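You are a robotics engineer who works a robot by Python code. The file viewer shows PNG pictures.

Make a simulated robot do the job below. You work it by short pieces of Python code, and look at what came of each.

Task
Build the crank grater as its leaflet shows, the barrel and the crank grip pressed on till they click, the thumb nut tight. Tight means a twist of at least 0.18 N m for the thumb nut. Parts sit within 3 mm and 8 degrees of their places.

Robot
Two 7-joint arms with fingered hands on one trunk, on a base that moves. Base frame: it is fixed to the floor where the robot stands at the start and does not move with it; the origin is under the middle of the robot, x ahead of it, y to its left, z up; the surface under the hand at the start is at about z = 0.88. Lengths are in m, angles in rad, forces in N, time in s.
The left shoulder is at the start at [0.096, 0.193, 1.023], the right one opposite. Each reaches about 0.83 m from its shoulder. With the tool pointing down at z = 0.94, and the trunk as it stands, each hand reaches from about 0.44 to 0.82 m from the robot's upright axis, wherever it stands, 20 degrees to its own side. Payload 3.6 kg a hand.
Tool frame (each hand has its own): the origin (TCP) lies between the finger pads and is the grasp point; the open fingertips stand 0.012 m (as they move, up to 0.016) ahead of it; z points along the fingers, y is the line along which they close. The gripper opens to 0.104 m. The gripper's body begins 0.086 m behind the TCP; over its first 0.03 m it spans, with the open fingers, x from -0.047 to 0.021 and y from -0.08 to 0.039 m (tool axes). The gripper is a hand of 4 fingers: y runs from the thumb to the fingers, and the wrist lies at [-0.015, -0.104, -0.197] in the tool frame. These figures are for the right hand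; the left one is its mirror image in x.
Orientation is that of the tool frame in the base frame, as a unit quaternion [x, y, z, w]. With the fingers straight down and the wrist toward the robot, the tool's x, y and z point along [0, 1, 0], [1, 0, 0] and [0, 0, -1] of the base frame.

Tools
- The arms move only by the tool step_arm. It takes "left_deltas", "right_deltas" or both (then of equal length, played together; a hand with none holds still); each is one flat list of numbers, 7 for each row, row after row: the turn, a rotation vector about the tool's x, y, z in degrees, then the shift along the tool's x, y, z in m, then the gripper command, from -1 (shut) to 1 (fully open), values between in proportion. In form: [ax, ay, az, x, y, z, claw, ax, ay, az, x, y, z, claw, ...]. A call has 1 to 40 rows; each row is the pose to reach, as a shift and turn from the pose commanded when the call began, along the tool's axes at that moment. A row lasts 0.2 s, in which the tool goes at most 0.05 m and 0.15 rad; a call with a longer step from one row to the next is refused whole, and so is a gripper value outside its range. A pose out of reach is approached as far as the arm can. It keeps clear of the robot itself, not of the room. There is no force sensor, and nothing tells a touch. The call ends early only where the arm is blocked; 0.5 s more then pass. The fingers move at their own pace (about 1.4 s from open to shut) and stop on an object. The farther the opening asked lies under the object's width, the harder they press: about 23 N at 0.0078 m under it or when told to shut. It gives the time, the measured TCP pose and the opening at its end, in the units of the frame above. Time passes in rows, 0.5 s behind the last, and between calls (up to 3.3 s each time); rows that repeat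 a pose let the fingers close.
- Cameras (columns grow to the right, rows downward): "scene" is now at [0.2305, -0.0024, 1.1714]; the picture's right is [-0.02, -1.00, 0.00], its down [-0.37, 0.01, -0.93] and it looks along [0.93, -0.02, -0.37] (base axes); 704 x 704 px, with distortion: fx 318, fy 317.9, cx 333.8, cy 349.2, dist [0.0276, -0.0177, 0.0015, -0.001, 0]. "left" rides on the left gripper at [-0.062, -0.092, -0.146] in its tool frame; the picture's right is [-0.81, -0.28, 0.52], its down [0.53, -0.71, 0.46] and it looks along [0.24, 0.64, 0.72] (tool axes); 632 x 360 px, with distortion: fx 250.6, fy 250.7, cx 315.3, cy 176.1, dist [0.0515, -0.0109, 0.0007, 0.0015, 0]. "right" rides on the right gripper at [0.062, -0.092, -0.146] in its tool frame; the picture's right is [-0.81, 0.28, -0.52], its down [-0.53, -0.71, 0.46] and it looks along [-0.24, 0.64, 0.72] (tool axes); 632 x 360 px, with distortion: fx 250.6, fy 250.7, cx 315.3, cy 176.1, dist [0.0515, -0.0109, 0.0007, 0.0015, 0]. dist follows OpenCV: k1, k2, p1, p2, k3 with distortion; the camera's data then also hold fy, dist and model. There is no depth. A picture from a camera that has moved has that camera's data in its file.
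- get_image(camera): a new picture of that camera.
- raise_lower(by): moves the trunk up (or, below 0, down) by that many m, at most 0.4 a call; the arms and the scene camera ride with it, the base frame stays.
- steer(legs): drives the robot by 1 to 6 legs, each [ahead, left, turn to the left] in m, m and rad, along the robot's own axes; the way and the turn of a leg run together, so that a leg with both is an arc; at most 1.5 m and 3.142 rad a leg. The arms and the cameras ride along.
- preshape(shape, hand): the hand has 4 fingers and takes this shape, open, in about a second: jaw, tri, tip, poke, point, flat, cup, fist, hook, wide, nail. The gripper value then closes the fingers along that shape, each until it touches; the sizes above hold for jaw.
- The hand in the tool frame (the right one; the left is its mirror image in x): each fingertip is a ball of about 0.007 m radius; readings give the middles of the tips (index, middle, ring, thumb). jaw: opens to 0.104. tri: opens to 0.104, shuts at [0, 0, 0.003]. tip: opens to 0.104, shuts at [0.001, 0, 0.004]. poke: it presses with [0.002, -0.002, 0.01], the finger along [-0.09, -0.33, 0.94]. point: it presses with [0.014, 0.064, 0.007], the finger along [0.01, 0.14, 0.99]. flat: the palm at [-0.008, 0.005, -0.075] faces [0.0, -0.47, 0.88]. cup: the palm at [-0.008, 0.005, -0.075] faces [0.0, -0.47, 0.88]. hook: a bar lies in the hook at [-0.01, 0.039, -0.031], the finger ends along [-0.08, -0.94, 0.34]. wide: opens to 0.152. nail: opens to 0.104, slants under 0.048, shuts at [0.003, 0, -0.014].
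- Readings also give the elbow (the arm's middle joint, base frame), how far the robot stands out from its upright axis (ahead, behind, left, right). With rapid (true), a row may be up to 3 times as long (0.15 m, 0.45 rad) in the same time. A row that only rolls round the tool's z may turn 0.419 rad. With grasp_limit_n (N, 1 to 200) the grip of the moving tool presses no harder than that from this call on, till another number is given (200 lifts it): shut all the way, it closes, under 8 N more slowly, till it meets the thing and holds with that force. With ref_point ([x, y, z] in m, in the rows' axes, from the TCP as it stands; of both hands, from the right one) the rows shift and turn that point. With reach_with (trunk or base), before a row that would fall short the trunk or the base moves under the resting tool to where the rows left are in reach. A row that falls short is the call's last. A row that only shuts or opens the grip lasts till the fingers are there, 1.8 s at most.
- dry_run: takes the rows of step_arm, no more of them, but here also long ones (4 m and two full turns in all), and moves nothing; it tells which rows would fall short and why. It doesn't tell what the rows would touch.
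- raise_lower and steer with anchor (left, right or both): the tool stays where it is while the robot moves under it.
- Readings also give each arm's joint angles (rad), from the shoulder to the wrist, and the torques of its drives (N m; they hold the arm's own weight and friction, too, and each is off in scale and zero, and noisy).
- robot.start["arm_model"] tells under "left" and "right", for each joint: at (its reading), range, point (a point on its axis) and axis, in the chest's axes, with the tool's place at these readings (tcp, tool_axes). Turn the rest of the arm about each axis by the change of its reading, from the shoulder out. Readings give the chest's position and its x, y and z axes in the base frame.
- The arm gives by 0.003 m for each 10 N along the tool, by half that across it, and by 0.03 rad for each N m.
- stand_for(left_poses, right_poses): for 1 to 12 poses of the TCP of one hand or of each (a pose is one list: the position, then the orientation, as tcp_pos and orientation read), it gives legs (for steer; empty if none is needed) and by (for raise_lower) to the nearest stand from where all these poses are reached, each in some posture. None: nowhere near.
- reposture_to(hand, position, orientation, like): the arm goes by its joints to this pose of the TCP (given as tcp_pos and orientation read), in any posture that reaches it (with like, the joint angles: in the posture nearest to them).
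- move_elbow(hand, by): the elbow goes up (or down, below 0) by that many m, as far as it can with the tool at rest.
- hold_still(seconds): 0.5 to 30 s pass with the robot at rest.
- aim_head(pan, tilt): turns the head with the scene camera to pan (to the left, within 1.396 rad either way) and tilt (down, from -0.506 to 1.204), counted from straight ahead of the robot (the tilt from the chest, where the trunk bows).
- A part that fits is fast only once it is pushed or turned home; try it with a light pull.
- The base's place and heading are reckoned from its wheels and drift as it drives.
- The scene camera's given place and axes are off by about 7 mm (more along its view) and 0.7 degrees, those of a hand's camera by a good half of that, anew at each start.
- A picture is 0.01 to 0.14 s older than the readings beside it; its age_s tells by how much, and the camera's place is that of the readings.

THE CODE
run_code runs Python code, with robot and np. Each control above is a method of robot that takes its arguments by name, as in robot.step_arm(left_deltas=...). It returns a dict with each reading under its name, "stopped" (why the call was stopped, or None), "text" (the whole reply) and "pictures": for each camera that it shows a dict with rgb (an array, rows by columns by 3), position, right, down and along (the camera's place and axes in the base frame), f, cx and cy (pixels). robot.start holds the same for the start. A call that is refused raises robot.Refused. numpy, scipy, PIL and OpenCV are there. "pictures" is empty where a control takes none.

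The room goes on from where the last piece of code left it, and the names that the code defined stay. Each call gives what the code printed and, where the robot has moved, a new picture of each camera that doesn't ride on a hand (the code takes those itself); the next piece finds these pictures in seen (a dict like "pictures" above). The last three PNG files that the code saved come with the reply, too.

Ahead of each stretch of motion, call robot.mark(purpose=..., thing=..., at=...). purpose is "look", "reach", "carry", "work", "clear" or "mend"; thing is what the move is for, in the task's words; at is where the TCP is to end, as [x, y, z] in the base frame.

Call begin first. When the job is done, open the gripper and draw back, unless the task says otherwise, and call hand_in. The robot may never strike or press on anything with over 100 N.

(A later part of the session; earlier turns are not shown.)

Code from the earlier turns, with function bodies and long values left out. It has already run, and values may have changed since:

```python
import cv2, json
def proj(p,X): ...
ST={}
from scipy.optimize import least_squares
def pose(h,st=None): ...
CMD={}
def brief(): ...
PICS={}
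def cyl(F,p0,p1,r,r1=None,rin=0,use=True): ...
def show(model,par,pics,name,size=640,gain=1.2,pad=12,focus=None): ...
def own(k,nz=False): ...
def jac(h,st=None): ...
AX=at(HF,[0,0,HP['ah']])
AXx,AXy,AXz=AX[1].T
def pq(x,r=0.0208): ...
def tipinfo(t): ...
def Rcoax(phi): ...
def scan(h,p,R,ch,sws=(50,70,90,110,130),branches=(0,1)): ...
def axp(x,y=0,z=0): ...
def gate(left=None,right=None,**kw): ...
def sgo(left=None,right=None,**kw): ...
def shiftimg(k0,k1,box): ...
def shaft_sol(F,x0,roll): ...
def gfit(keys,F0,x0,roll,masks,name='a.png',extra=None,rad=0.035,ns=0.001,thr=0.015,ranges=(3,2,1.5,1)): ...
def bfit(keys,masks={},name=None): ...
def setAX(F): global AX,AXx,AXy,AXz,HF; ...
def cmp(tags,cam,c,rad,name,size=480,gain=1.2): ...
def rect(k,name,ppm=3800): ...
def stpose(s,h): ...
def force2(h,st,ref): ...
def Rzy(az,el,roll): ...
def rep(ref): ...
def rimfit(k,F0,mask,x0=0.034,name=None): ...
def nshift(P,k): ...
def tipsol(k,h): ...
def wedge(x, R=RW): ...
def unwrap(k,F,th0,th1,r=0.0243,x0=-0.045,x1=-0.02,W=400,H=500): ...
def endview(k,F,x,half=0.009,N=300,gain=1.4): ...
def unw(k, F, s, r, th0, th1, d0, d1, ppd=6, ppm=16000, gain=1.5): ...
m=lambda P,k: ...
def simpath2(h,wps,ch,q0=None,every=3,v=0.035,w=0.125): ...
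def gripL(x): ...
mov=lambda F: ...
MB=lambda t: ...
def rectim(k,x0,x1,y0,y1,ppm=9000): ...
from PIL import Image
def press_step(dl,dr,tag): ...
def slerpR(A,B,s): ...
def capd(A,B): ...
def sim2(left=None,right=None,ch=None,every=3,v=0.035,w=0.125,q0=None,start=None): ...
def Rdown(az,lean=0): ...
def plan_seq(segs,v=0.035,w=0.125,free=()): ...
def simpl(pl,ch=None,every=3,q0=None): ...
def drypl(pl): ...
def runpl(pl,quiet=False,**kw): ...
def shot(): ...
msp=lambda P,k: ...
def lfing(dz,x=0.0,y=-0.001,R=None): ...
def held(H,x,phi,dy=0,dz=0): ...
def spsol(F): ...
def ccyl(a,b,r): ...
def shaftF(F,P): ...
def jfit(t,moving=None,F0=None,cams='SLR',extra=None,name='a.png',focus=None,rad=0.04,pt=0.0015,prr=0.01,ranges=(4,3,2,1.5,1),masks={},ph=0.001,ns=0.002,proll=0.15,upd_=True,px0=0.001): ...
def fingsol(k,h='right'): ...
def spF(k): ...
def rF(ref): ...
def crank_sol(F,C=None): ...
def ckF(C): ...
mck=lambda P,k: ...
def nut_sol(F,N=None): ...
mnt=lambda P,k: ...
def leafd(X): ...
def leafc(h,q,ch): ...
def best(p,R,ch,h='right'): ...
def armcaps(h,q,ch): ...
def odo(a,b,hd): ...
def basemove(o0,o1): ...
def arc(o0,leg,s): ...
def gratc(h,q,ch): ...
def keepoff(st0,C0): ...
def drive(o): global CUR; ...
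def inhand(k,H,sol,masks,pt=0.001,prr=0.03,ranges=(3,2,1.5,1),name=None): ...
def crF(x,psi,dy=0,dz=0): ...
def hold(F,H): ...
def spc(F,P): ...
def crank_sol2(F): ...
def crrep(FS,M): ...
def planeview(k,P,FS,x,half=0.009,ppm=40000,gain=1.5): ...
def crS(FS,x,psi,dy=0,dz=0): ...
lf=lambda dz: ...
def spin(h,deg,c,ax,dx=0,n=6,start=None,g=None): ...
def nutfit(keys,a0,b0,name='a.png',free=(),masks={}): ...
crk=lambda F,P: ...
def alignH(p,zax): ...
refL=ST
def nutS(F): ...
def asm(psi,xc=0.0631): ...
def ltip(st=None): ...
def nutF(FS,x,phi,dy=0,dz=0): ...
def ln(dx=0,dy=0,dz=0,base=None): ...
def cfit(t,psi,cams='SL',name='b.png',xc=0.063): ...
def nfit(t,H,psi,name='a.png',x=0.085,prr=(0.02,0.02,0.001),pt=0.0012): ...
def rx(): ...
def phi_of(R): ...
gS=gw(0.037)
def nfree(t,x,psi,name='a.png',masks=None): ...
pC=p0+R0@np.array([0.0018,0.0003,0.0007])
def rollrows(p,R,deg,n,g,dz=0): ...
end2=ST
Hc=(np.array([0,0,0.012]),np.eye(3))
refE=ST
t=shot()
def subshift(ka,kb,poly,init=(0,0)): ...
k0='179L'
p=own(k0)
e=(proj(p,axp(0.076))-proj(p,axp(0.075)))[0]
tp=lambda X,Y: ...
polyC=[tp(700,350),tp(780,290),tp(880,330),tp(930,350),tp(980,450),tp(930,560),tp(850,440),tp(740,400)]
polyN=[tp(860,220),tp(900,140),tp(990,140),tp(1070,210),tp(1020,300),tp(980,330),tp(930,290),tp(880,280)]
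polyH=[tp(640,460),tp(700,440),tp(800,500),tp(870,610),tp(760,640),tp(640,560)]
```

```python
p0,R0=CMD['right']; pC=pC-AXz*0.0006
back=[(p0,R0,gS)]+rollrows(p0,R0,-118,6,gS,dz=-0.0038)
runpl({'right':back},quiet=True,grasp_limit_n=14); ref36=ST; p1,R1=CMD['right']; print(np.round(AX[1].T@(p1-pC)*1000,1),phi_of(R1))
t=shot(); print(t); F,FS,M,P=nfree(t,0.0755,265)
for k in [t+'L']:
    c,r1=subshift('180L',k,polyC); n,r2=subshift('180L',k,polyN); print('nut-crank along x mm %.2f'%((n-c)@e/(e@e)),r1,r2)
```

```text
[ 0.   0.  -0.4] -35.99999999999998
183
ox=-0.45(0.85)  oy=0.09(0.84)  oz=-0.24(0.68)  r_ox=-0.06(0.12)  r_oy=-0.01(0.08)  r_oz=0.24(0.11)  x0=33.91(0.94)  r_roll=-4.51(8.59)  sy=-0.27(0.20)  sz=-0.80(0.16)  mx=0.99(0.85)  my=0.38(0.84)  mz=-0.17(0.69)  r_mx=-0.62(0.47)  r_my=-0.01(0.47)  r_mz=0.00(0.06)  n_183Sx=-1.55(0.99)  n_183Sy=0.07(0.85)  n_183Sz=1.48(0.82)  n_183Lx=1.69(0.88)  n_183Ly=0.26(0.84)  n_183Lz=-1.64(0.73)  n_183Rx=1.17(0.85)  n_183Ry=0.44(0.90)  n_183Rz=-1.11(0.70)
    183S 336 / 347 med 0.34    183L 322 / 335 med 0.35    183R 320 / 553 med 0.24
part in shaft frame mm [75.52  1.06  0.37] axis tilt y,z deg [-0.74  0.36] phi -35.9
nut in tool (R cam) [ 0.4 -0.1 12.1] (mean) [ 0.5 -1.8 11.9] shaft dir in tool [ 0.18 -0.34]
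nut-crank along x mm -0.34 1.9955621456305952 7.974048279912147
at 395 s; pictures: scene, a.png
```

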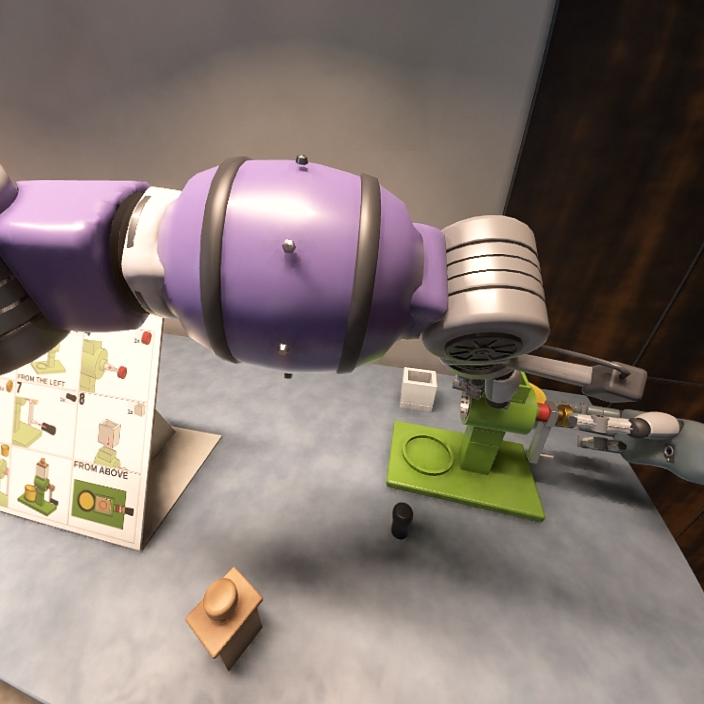

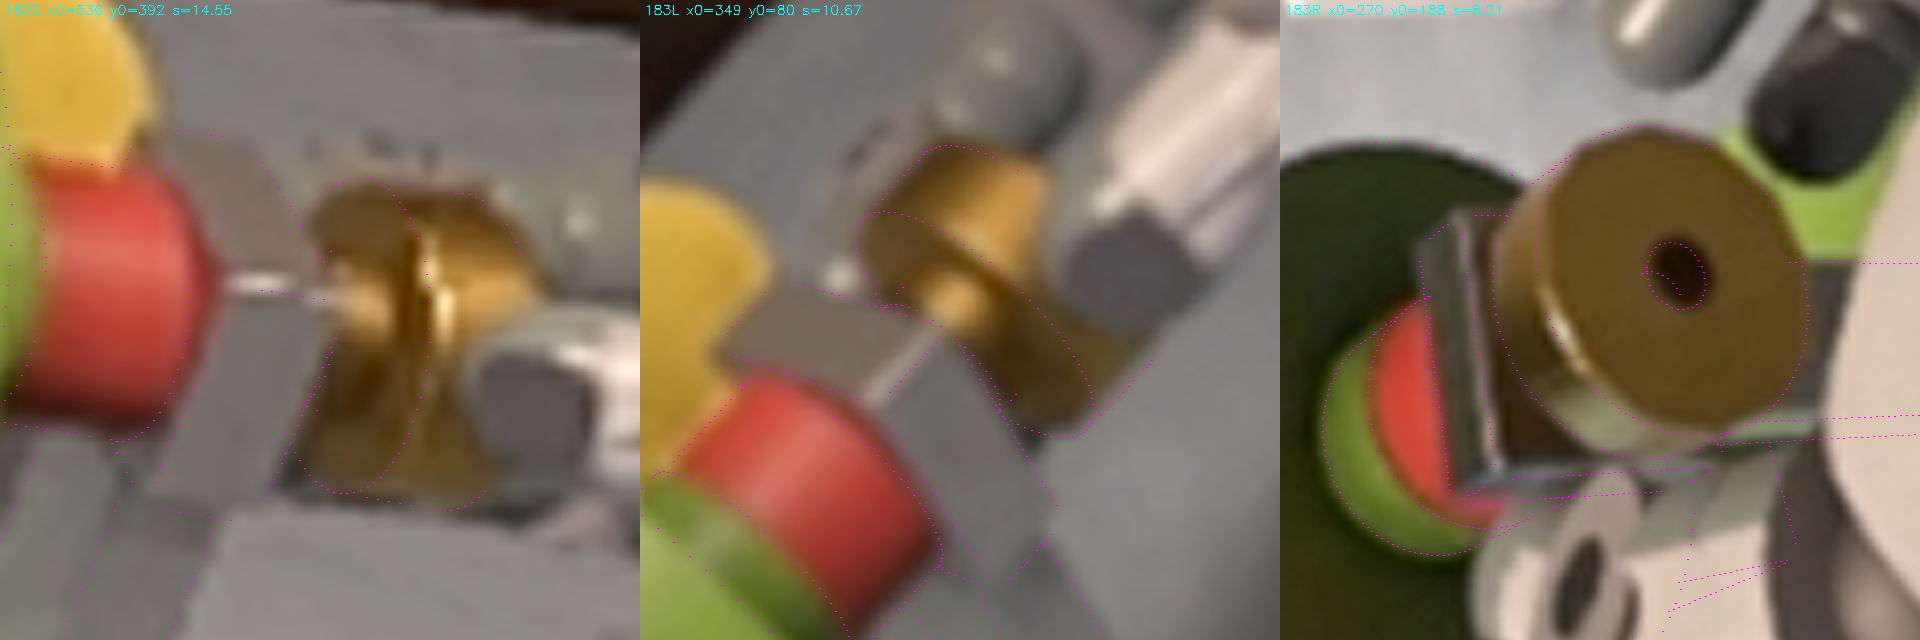

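```python
def cycles(n,lim=14,adv=0.00033,push=0.0018,deg=118,log=True):
    for c in range(n):
        p,R=CMD['right']
        a=[(p,R,-1)]+rollrows(p,R,deg,6,-1,dz=push)
        runpl({'right':a},quiet=True,grasp_limit_n=lim)
        if log: print('end',ST['right_grip_width'],ST['right_joint torques'],rF(end2),'| L',ltip(),force2('left',ST,refL),'phi %.1f'%phi_of(pose('right')[1]))
        p,R=CMD['right']; b=[(p,R,gS)]+rollrows(p,R,-deg,5,gS,dz=adv-push)
        runpl({'right':b},quiet=True,grasp_limit_n=lim)
cycles(3)
t=shot(); print(t,ST['time']); F,FS,M,P=nfree(t,0.0745,265)
def gain(k,k0='180L',init=0):
    c,r1=subshift(k0,k,polyC); n,r2=subshift(k0,k,polyN,init=e*init); print(k,'nut-crank along x mm %.2f'%((n-c)@e/(e@e)),'crank',np.round(c,2),round(r1,1),round(r2,1))
gain(t+'L',init=-1.3)
```

```text
end 0.0195 [7.27, 3.31, 7.64, 0.6, 0.42, 0.16, 0.1] [ 0.2 -1.4 -2.9] | L [ 2.6 -4.9 29.3] [ -4.    2.  -11.4] phi -153.9
end 0.0198 [6.99, 2.87, 7.57, 0.43, 0.34, 0.21, 0.16] [ 0.1 -1.7 -3.5] | L [ 0.8 -4.3 29.3] [ -5.1   2.  -12.1] phi -153.8
end 0.0174 [7.06, 1.78, 7.82, 0.08, 0.32, 0.09, 0.14] [-0.6 -1.4 -3.7] | L [ 1.3 -5.3 29.1] [ -4.7   2.  -12.4] phi -153.6
184 410.4
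ox=-0.74(0.85)  oy=0.29(0.84)  oz=-0.44(0.68)  r_ox=-0.01(0.12)  r_oy=-0.11(0.08)  r_oz=0.48(0.11)  x0=33.81(0.95)  r_roll=-4.51(8.59)  sy=-0.30(0.20)  sz=-0.48(0.16)  mx=0.90(0.85)  my=-0.22(0.84)  mz=-0.24(0.69)  r_mx=-0.19(0.49)  r_my=-0.00(0.48)  r_mz=-0.00(0.06)  n_184Sx=-1.17(1.00)  n_184Sy=-0.43(0.85)  n_184Sz=1.43(0.82)  n_184Lx=1.49(0.89)  n_184Ly=-0.25(0.84)  n_184Lz=-1.24(0.73)  n_184Rx=0.54(0.85)  n_184Ry=0.56(0.89)  n_184Rz=-2.38(0.70)
    184S 332 / 342 med 0.38    184L 314 / 325 med 0.36    184R 317 / 550 med 0.21
part in shaft frame mm [75.44  0.87  0.05] axis tilt y,z deg [-0.63  0.01] phi -36.0
nut in tool (R cam) [ 0.4 -0.9 12.3] (mean) [ 2.  -2.9 11.8] shaft dir in tool [ 0.06 -0.97]
184L nut-crank along x mm -1.21 crank [-0.67 -0.27] 3.7 12.2
at 410 s; pictures: scene, a.png
```

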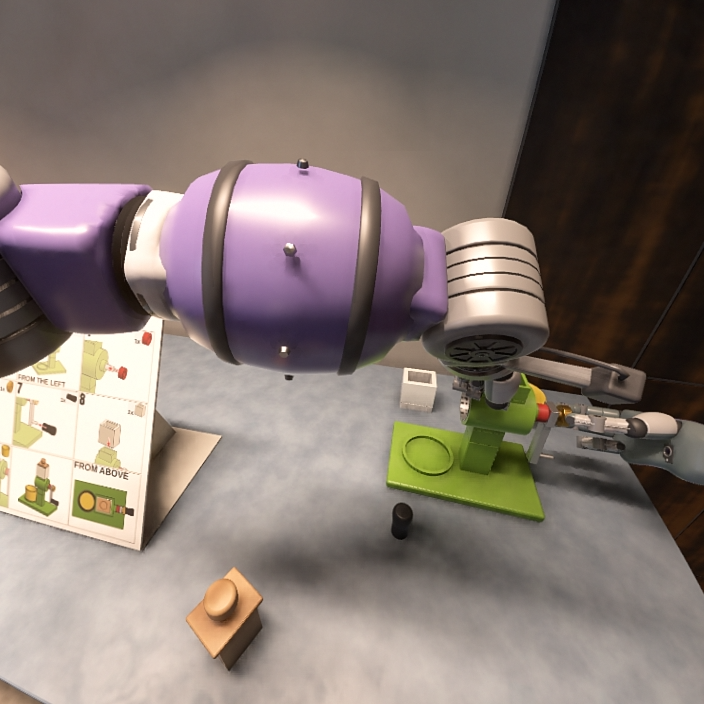

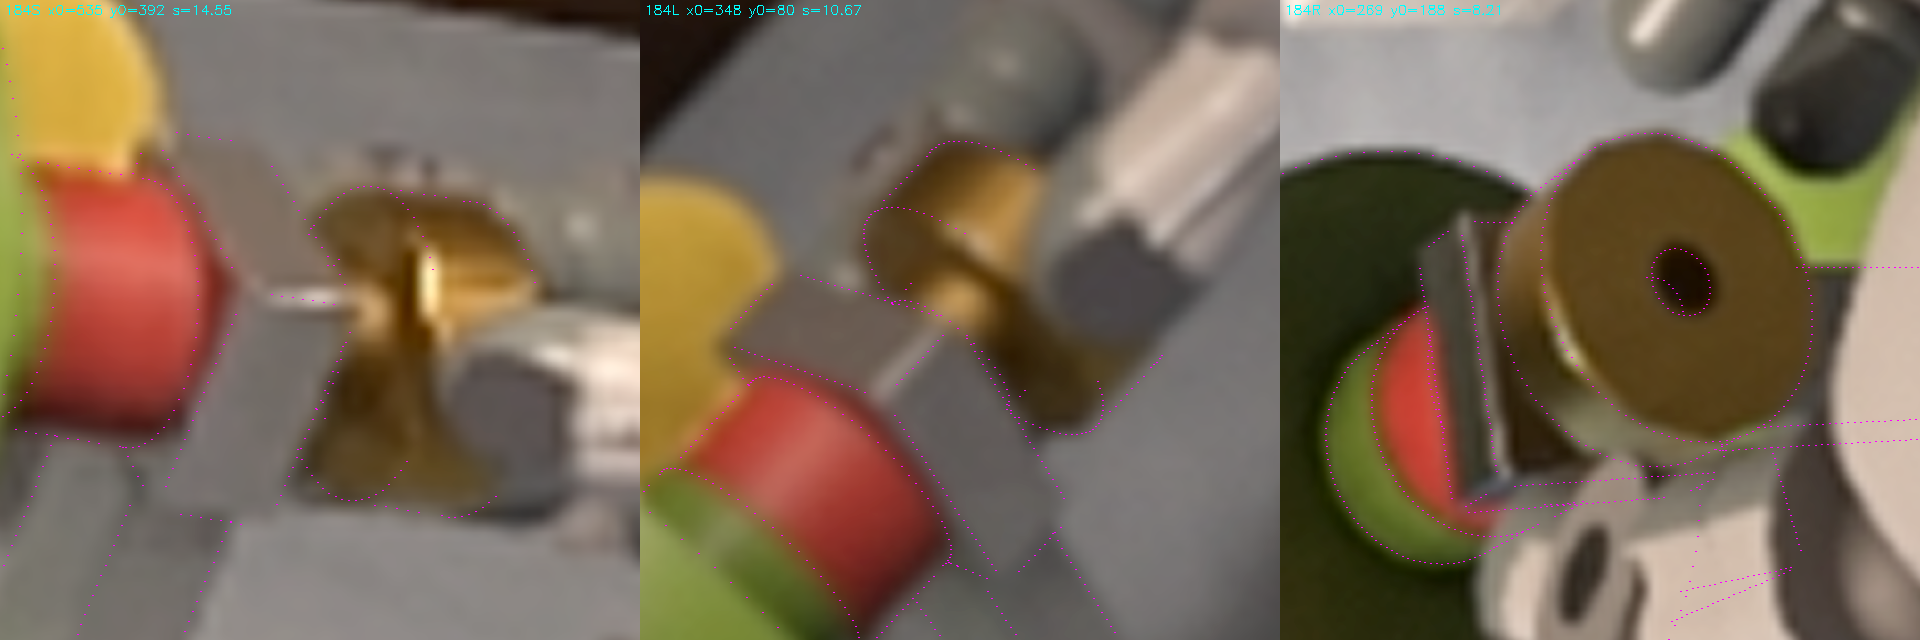

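```python
p=own('180R'); eR=(proj(p,axp(0.081))-proj(p,axp(0.080)))[0]; print(eR)
tr=lambda X,Y:(268+(X-1280)/8.21,185+Y/8.21)
pCR=[tr(1350,340),tr(1420,270),tr(1430,230),tr(1480,230),tr(1485,330),tr(1520,480),tr(1480,540),tr(1400,540),tr(1350,450)]
pNR=[tr(1620,220),tr(1720,220),tr(1750,350),tr(1640,360)]
pNR2=[tr(1520,240),tr(1580,140),tr(1690,130),tr(1740,200),tr(1750,350),tr(1600,420),tr(1530,350)]
for k in ['183R','184R']:
    c,r1=subshift('180R',k,pCR,init=(1,2)); n,r2=subshift('180R',k,pNR,init=(1,2)); n2,r3=subshift('180R',k,pNR2,init=(1,2)); print(k,np.round(c,2),np.round(n,2),np.round(n2,2),np.round([r1,r2,r3],1),'gain mm %.2f %.2f'%((n-c)@eR/(eR@eR),(n2-c)@eR/(eR@eR)))
def side(keys,c,rad,name,size=500):
    show(lambda P,k:[cyl((c,np.eye(3)),[0,0,0],[0,0,.0005],0.0005)],{}, {k:own(k) for k in keys},name,focus=(c,rad),size=size,gain=1.5)
side(['180R','183R','184R','180L','183L','184L'],axp(0.075),0.024,'b.png')
```

```text
[ 0.6938 -0.44  ]
183R [1.91 1.25] [1.89 1.26] [1.79 1.15] [5.8 1.4 5.1] gain mm -0.02 -0.05
184R [1.66 1.95] [1.33 2.21] [1.25 2.16] [7.  1.7 4.6] gain mm -0.52 -0.56
at 410 s; pictures: b.png
```

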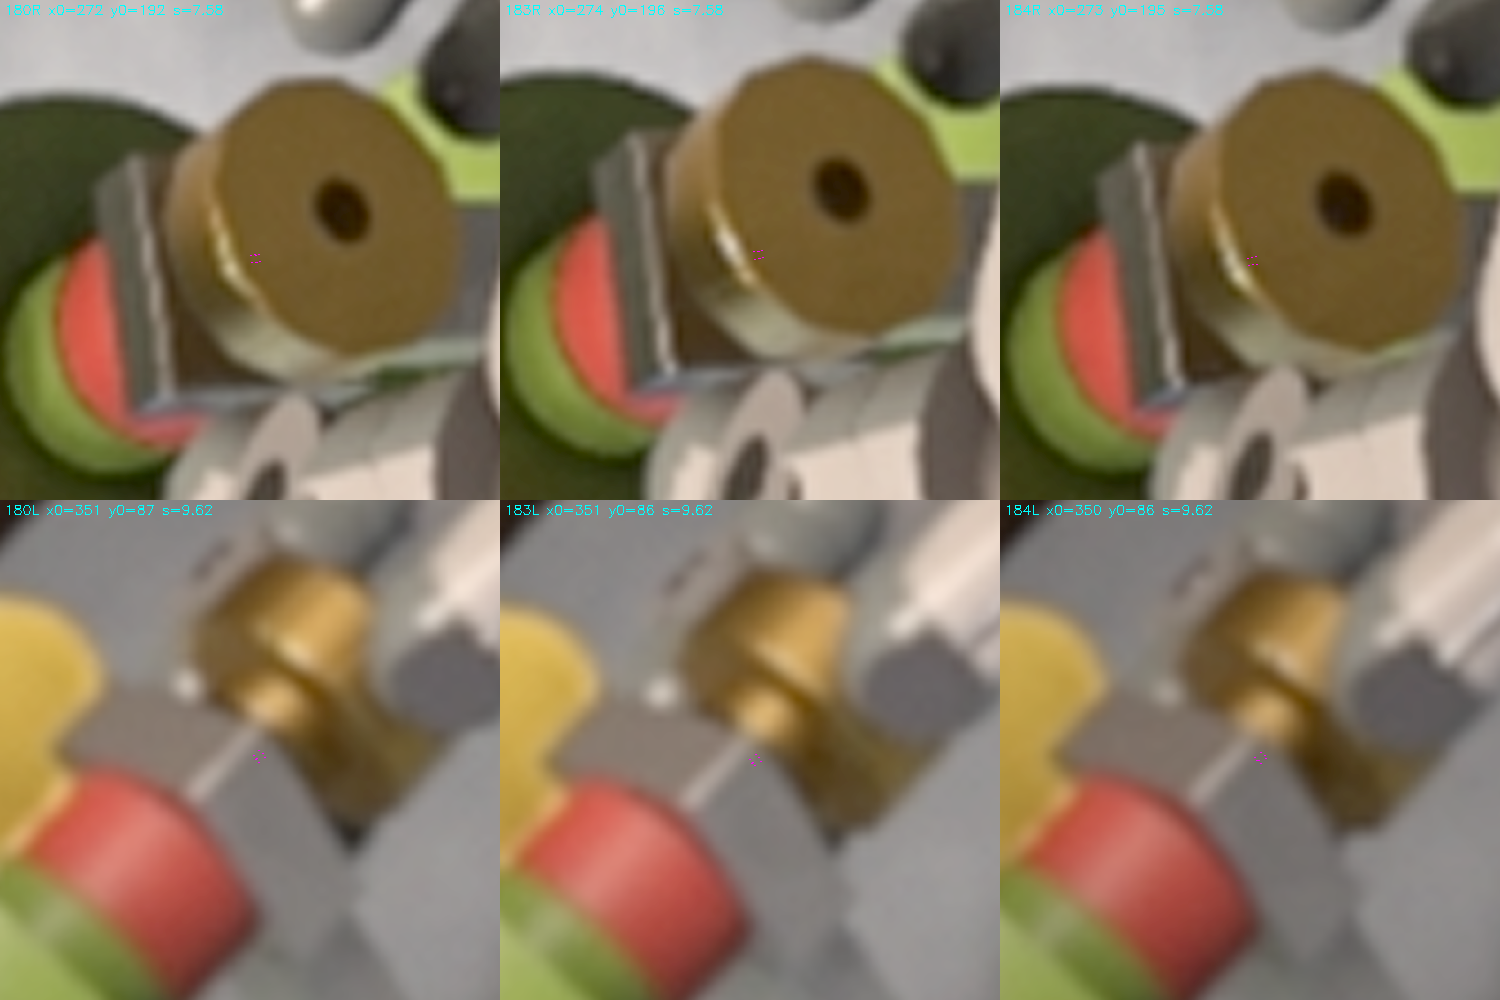

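```python
p,R=CMD['right']; runpl({'right':[(p,R,-1)]},quiet=True,grasp_limit_n=14); refG=ST; print(rx(),rF(ref36))
runpl({'right':[(p+AXx*0.002,R,-1),(p+AXx*0.004,R,-1)]},quiet=True,grasp_limit_n=14); print(rx(),rF(refG),ltip())
t=shot(); print(t)
for k in [t+'R']:
    c,r1=subshift('184R',k,pCR,init=(-1,1)); n,r2=subshift('184R',k,pNR); print(k,np.round(c,2),np.round(n,2),np.round([r1,r2],1),'gain mm %.2f'%((n-c)@eR/(eR@eR)))
side(['184R',t+'R','184L',t+'L','184S',t+'S'],axp(0.075),0.024,'b.png',size=420)
```

```text
[74.5  1.2 -2.5] [-7.3  3.5 -0.5]
[75.7  0.8 -2.5] [ 1.3  1.3 -0.9] [ 1.4 -5.9 27.4]
185
185R [ 0.19 -0.59] [ 0.29 -0.27] [3.6 2.4] gain mm -0.10
at 413 s; pictures: scene, b.png
```

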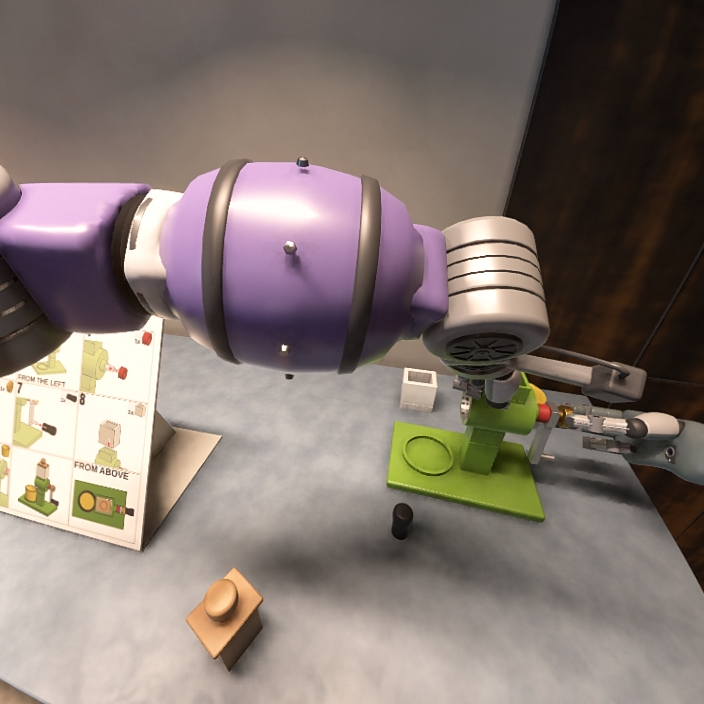

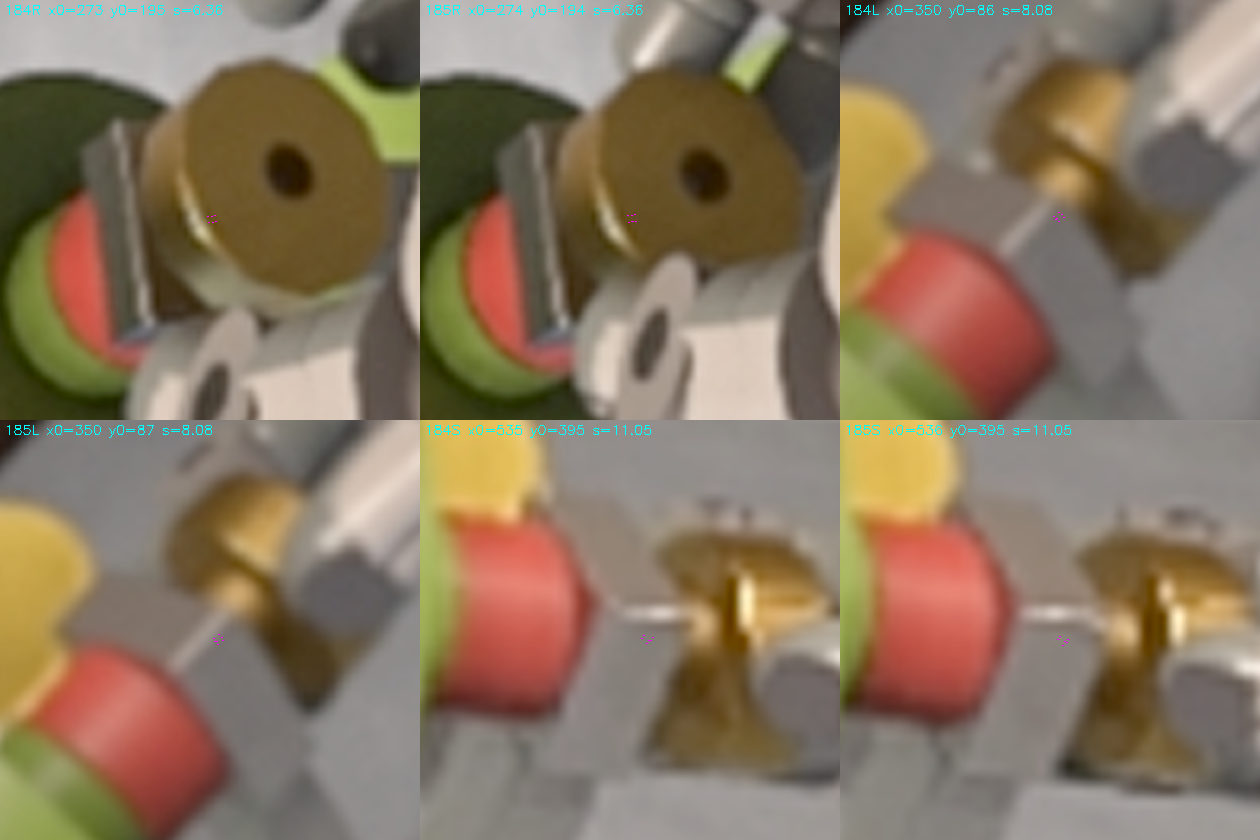

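```python
def wrench(h,st,ref,sm=0.3):
    dt=np.array(st[h+'_joint torques'])-np.array(ref[h+'_joint torques']); J=jac(h,st); w=1/np.array([.5,.4,.4,.25,.08,.08,.04])
    A=np.vstack([J.T*w[:,None],np.hstack([np.zeros((3,3)),np.eye(3)/sm])]); b=np.r_[dt*w,0,0,0]
    x=np.linalg.lstsq(A,b,rcond=None)[0]; C=np.linalg.inv(A.T@A); B=AX[1].T
    return np.round(B@x[:3],1),np.round(B@x[3:],2),np.round(np.sqrt(np.diag(B@C[:3,:3]@B.T)),1),np.round(np.sqrt(np.diag(B@C[3:,3:]@B.T)),2)
s184=PICS['184R']['st']
for nm,s in (('183',ref36),('184',s184),('grip',refG),('pull',ST)): print(nm,s['right_joint angles'],s['right_joint torques'],np.round(AX[1].T@(stpose(s,'right')[0]-AX[0])*1000,1))
print(wrench('right',refG,s184)); print(wrench('right',ST,s184)); print(wrench('right',ST,refG))
print(np.round(jac('right',ST)[:3].T@AX[1],2))
print(np.round(AX[1].T@(CMD['right'][0]-AX[0])*1000,1))
```

```text
183 [1.84, 1.754, -1.716, 1.904, -0.183, 0.482, -2.707] [2.82, 2.6, 10.54, 0.41, 0.46, -0.07, 0.02] [87.8  1.2 -2. ]
184 [2.187, 1.773, -2.005, 1.911, -0.384, 0.489, -2.538] [3.04, -1.3, 10.64, 0.96, 0.42, -0.29, 0.02] [86.5  1.5 -2.9]
grip [2.183, 1.777, -1.998, 1.913, -0.389, 0.49, -2.531] [3.51, -1.2, 11.82, 1.38, 0.63, 0.0, 0.03] [86.5  1.2 -2.4]
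pull [2.183, 1.778, -1.998, 1.911, -0.386, 0.497, -2.536] [2.97, -0.78, 11.61, 0.36, 0.56, -0.37, 0.06] [87.7  0.8 -2.4]
(array([ 0.7, -1.5,  2.9]), array([-0.07, -0.08,  0.08]), array([0.8, 1.1, 1. ]), array([0.13, 0.21, 0.21]))
(array([2. , 0.1, 1.6]), array([-0.05, -0.03,  0.12]), array([0.8, 1.1, 1. ]), array([0.13, 0.21, 0.22]))
(array([ 1.3,  1.6, -1.2]), array([0.01, 0.06, 0.05]), array([0.8, 1.1, 1. ]), array([0.13, 0.21, 0.22]))
[[-0.05  0.14  0.39]
 [ 0.4  -0.01 -0.02]
 [-0.01  0.15  0.42]
 [-0.37 -0.29  0.08]
 [-0.02  0.03  0.12]
 [-0.09 -0.2  -0.01]
 [ 0.01  0.03  0.02]]
[86.2  3.7 -5.5]
at 413 s; pictures: none, as the robot has not moved
```

```python
p2,R2=CMD['right']
runpl({'right':[(p2+AXx*0.0015,R2,-1),(p2+AXx*0.003,R2,-1)]},quiet=True,grasp_limit_n=14); print(rx(),wrench('right',ST,refG)[:2],ltip())
t=shot(); print(t)
for k in [t+'R']:
    c,r1=subshift('184R',k,pCR,init=(-1,1)); n,r2=subshift('184R',k,pNR); print(k,np.round(c,2),np.round(n,2),np.round([r1,r2],1),'gain mm %.2f'%((n-c)@eR/(eR@eR)))
side(['185R',t+'R','185L',t+'L','185S',t+'S'],axp(0.075),0.024,'b.png',size=420)
```

```text
[77.4  0.9 -1.9] (array([ 4.7,  0.8, -0.1]), array([0.1 , 0.15, 0.01])) [ 0.6 -4.7 29.8]
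186
186R [ 0.03 -0.59] [ 0.13 -0.3 ] [4.  2.6] gain mm -0.09
at 414 s; pictures: scene, b.png
```

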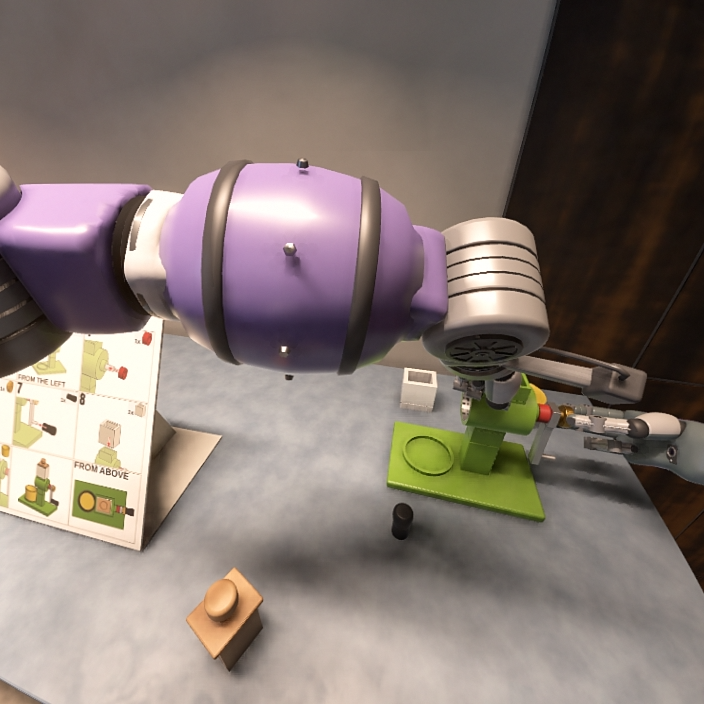

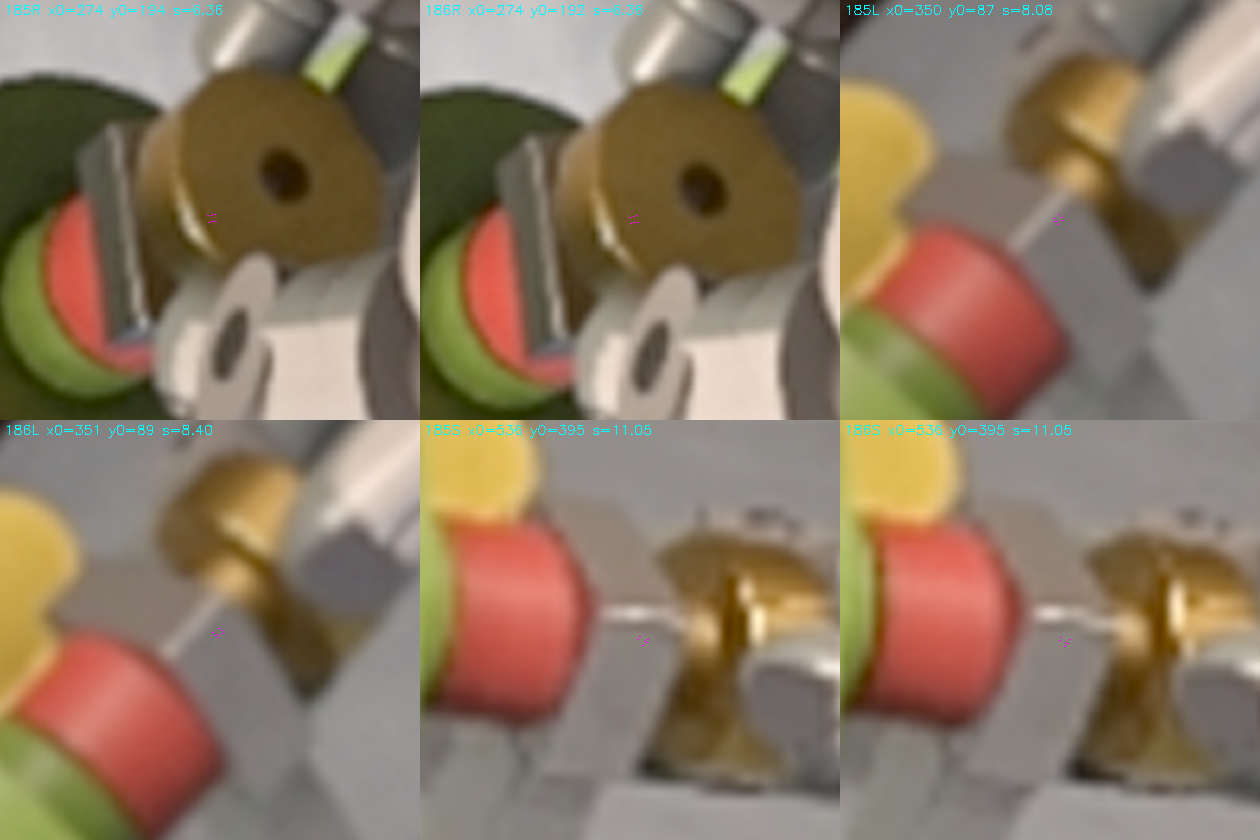

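```python
a=[(p-AXx*0.0005,R,-1)]+rollrows(p-AXx*0.0005,R,118,6,-1,dz=0.0013)
runpl({'right':a},quiet=True,grasp_limit_n=14); print('end',ST['right_grip_width'],ST['right_joint torques'],ST['right_joint angles'],'| L',ltip(),force2('left',ST,refL))
p_,R_=CMD['right']; runpl({'right':[(p_,R_,gS)]+rollrows(p_,R_,-118,5,gS,dz=0.00033-0.0018)},quiet=True,grasp_limit_n=14)
cycles(2); brief()
t=shot(); print(t,ST['time']); F,FS,M,P=nfree(t,0.0745,267)
def gainR(k,k0='184R'):
    c,r1=subshift('180R',k,pCR,init=(1,2)); n,r2=subshift('180R',k,pNR,init=(1,2)); print(k,np.round(c,2),np.round(n,2),np.round([r1,r2],1),'gain since 180: %.2f mm'%((n-c)@eR/(eR@eR)))
gainR(t+'R')
```

```text
end 0.0185 [7.59, 0.09, 8.47, -0.3, 0.79, -0.44, 0.11] [2.004, 1.194, -1.806, 1.04, -0.265, 1.883, -0.754] | L [ 1.5 -4.6 29.6] [ -5.    2.2 -12.2]
end 0.0204 [5.32, 0.01, 6.03, 0.33, -0.43, 0.19, 0.27] [-2.4 -3.6 -7.7] | L [ 1.5 -4.6 29.1] [ -5.4   2.1 -11.8] phi -153.9
end 0.019 [6.23, -0.05, 7.01, 0.35, 0.12, 0.19, 0.15] [-2.8 -3.  -5.2] | L [ 0.9 -3.8 28.9] [ -4.2   1.6 -11. ] phi -153.7
left T [0.298  0.2608 1.0421] cmd-meas mm [ 3.   2.  -7.2] 1.69deg w 0.0961 q [2.372, 0.035, -1.663, 1.742, 1.192, -1.087, 1.194] elb [0.098 0.589 1.259] leaf 0.224
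right T [0.3576 0.1411 1.015 ] cmd-meas mm [ 2.6  5.2 -3.8] 0.99deg w 0.0362 q [2.217, 1.775, -2.026, 1.913, -0.405, 0.492, -2.524] elb [ 0.008 -0.162  1.148] leaf 0.694
187 430.0
ox=-0.45(0.85)  oy=0.79(0.85)  oz=-0.52(0.68)  r_ox=0.02(0.12)  r_oy=0.01(0.10)  r_oz=1.71(0.11)  x0=34.65(0.61)  r_roll=-4.50(8.59)  sy=-0.20(0.18)  sz=-0.42(0.19)  mx=2.08(0.85)  my=-0.10(0.84)  mz=-0.20(0.69)  r_mx=-0.20(0.50)  r_my=-0.11(0.48)  r_mz=-0.00(0.06)  n_187Sx=0.75(1.01)  n_187Sy=-1.03(0.85)  n_187Sz=-0.35(0.85)  n_187Lx=1.56(0.89)  n_187Ly=0.41(0.84)  n_187Lz=-1.22(0.73)  n_187Rx=0.95(0.85)  n_187Ry=1.24(0.89)  n_187Rz=-0.86(0.70)
    187S 288 / 343 med 0.42    187L 250 / 323 med 0.34    187R 328 / 556 med 0.20
part in shaft frame mm [75.89 -0.03  0.26] axis tilt y,z deg [-1.8   0.22] phi -36.0
nut in tool (R cam) [ 1.   0.4 10.6] (mean) [ 1.  -1.1  9.5] shaft dir in tool [-0.42 -1.94]
187R [2.68 1.39] [ 2.03 -0.64] [30.7  2.7] gain since 180: 0.65 mm
at 430 s; pictures: scene, a.png
```

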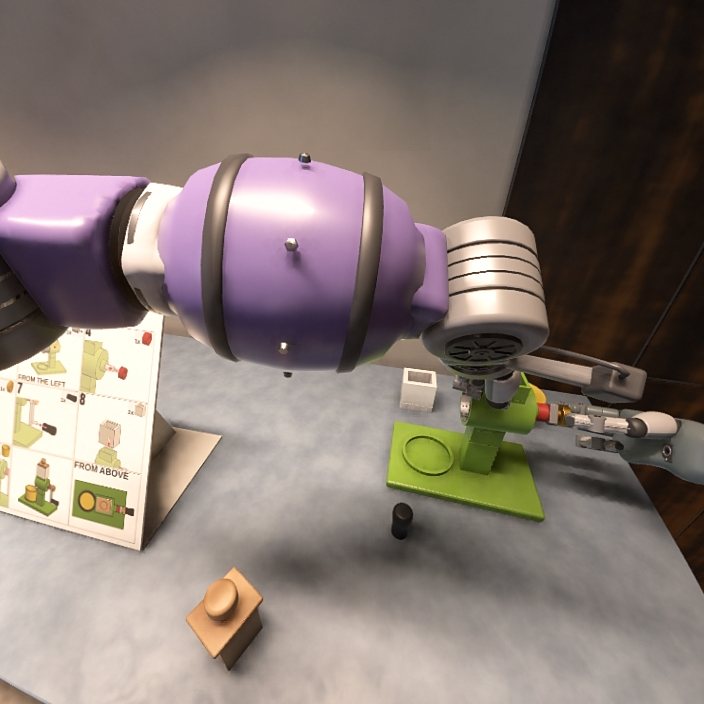

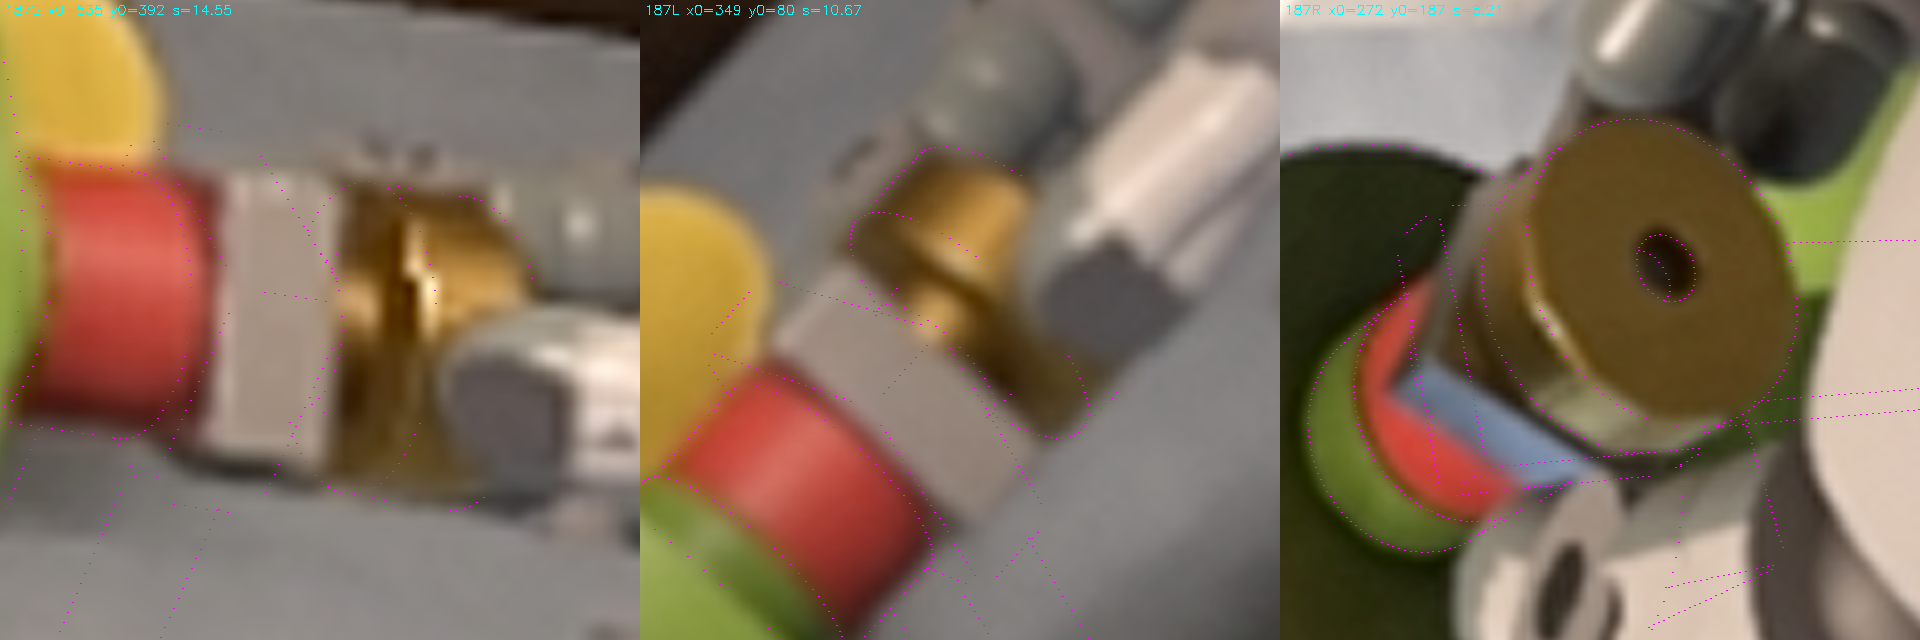

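```python
Image.fromarray(np.vstack([cv2.resize(PICS[t+c]['rgb'],None,fx=2,fy=2,interpolation=cv2.INTER_CUBIC) for c in 'LR'])).save('lr.png')
side(['184S','187S','184L','187L','184R','187R'],axp(0.0,-0.01,0.035),0.05,'b.png',size=520)
print(ltip(),ST['left_fingertips'],force2('left',ST,refL))
p,R=pose('left'); print([np.round(AX[1].T@(p+R@np.array(f)-AX[0])*1000,1) for f in ST['left_fingertips']])
```

```text
[ 1.4 -6.8 30.1] [[-0.0142, 0.0614, 0.0001], [0.0102, -0.0068, -0.0583], [0.0254, -0.0091, -0.0627], [-0.0177, 0.032, -0.0268]] [ -3.1   1.9 -13.5]
[array([ 1.4, -6.8, 30.1]), array([-46.5, -66.8,  82.6]), array([-61.7, -64.1,  86.8]), array([ -6.2, -37.6,  54.5])]
at 430 s; pictures: lr.png, b.png
```

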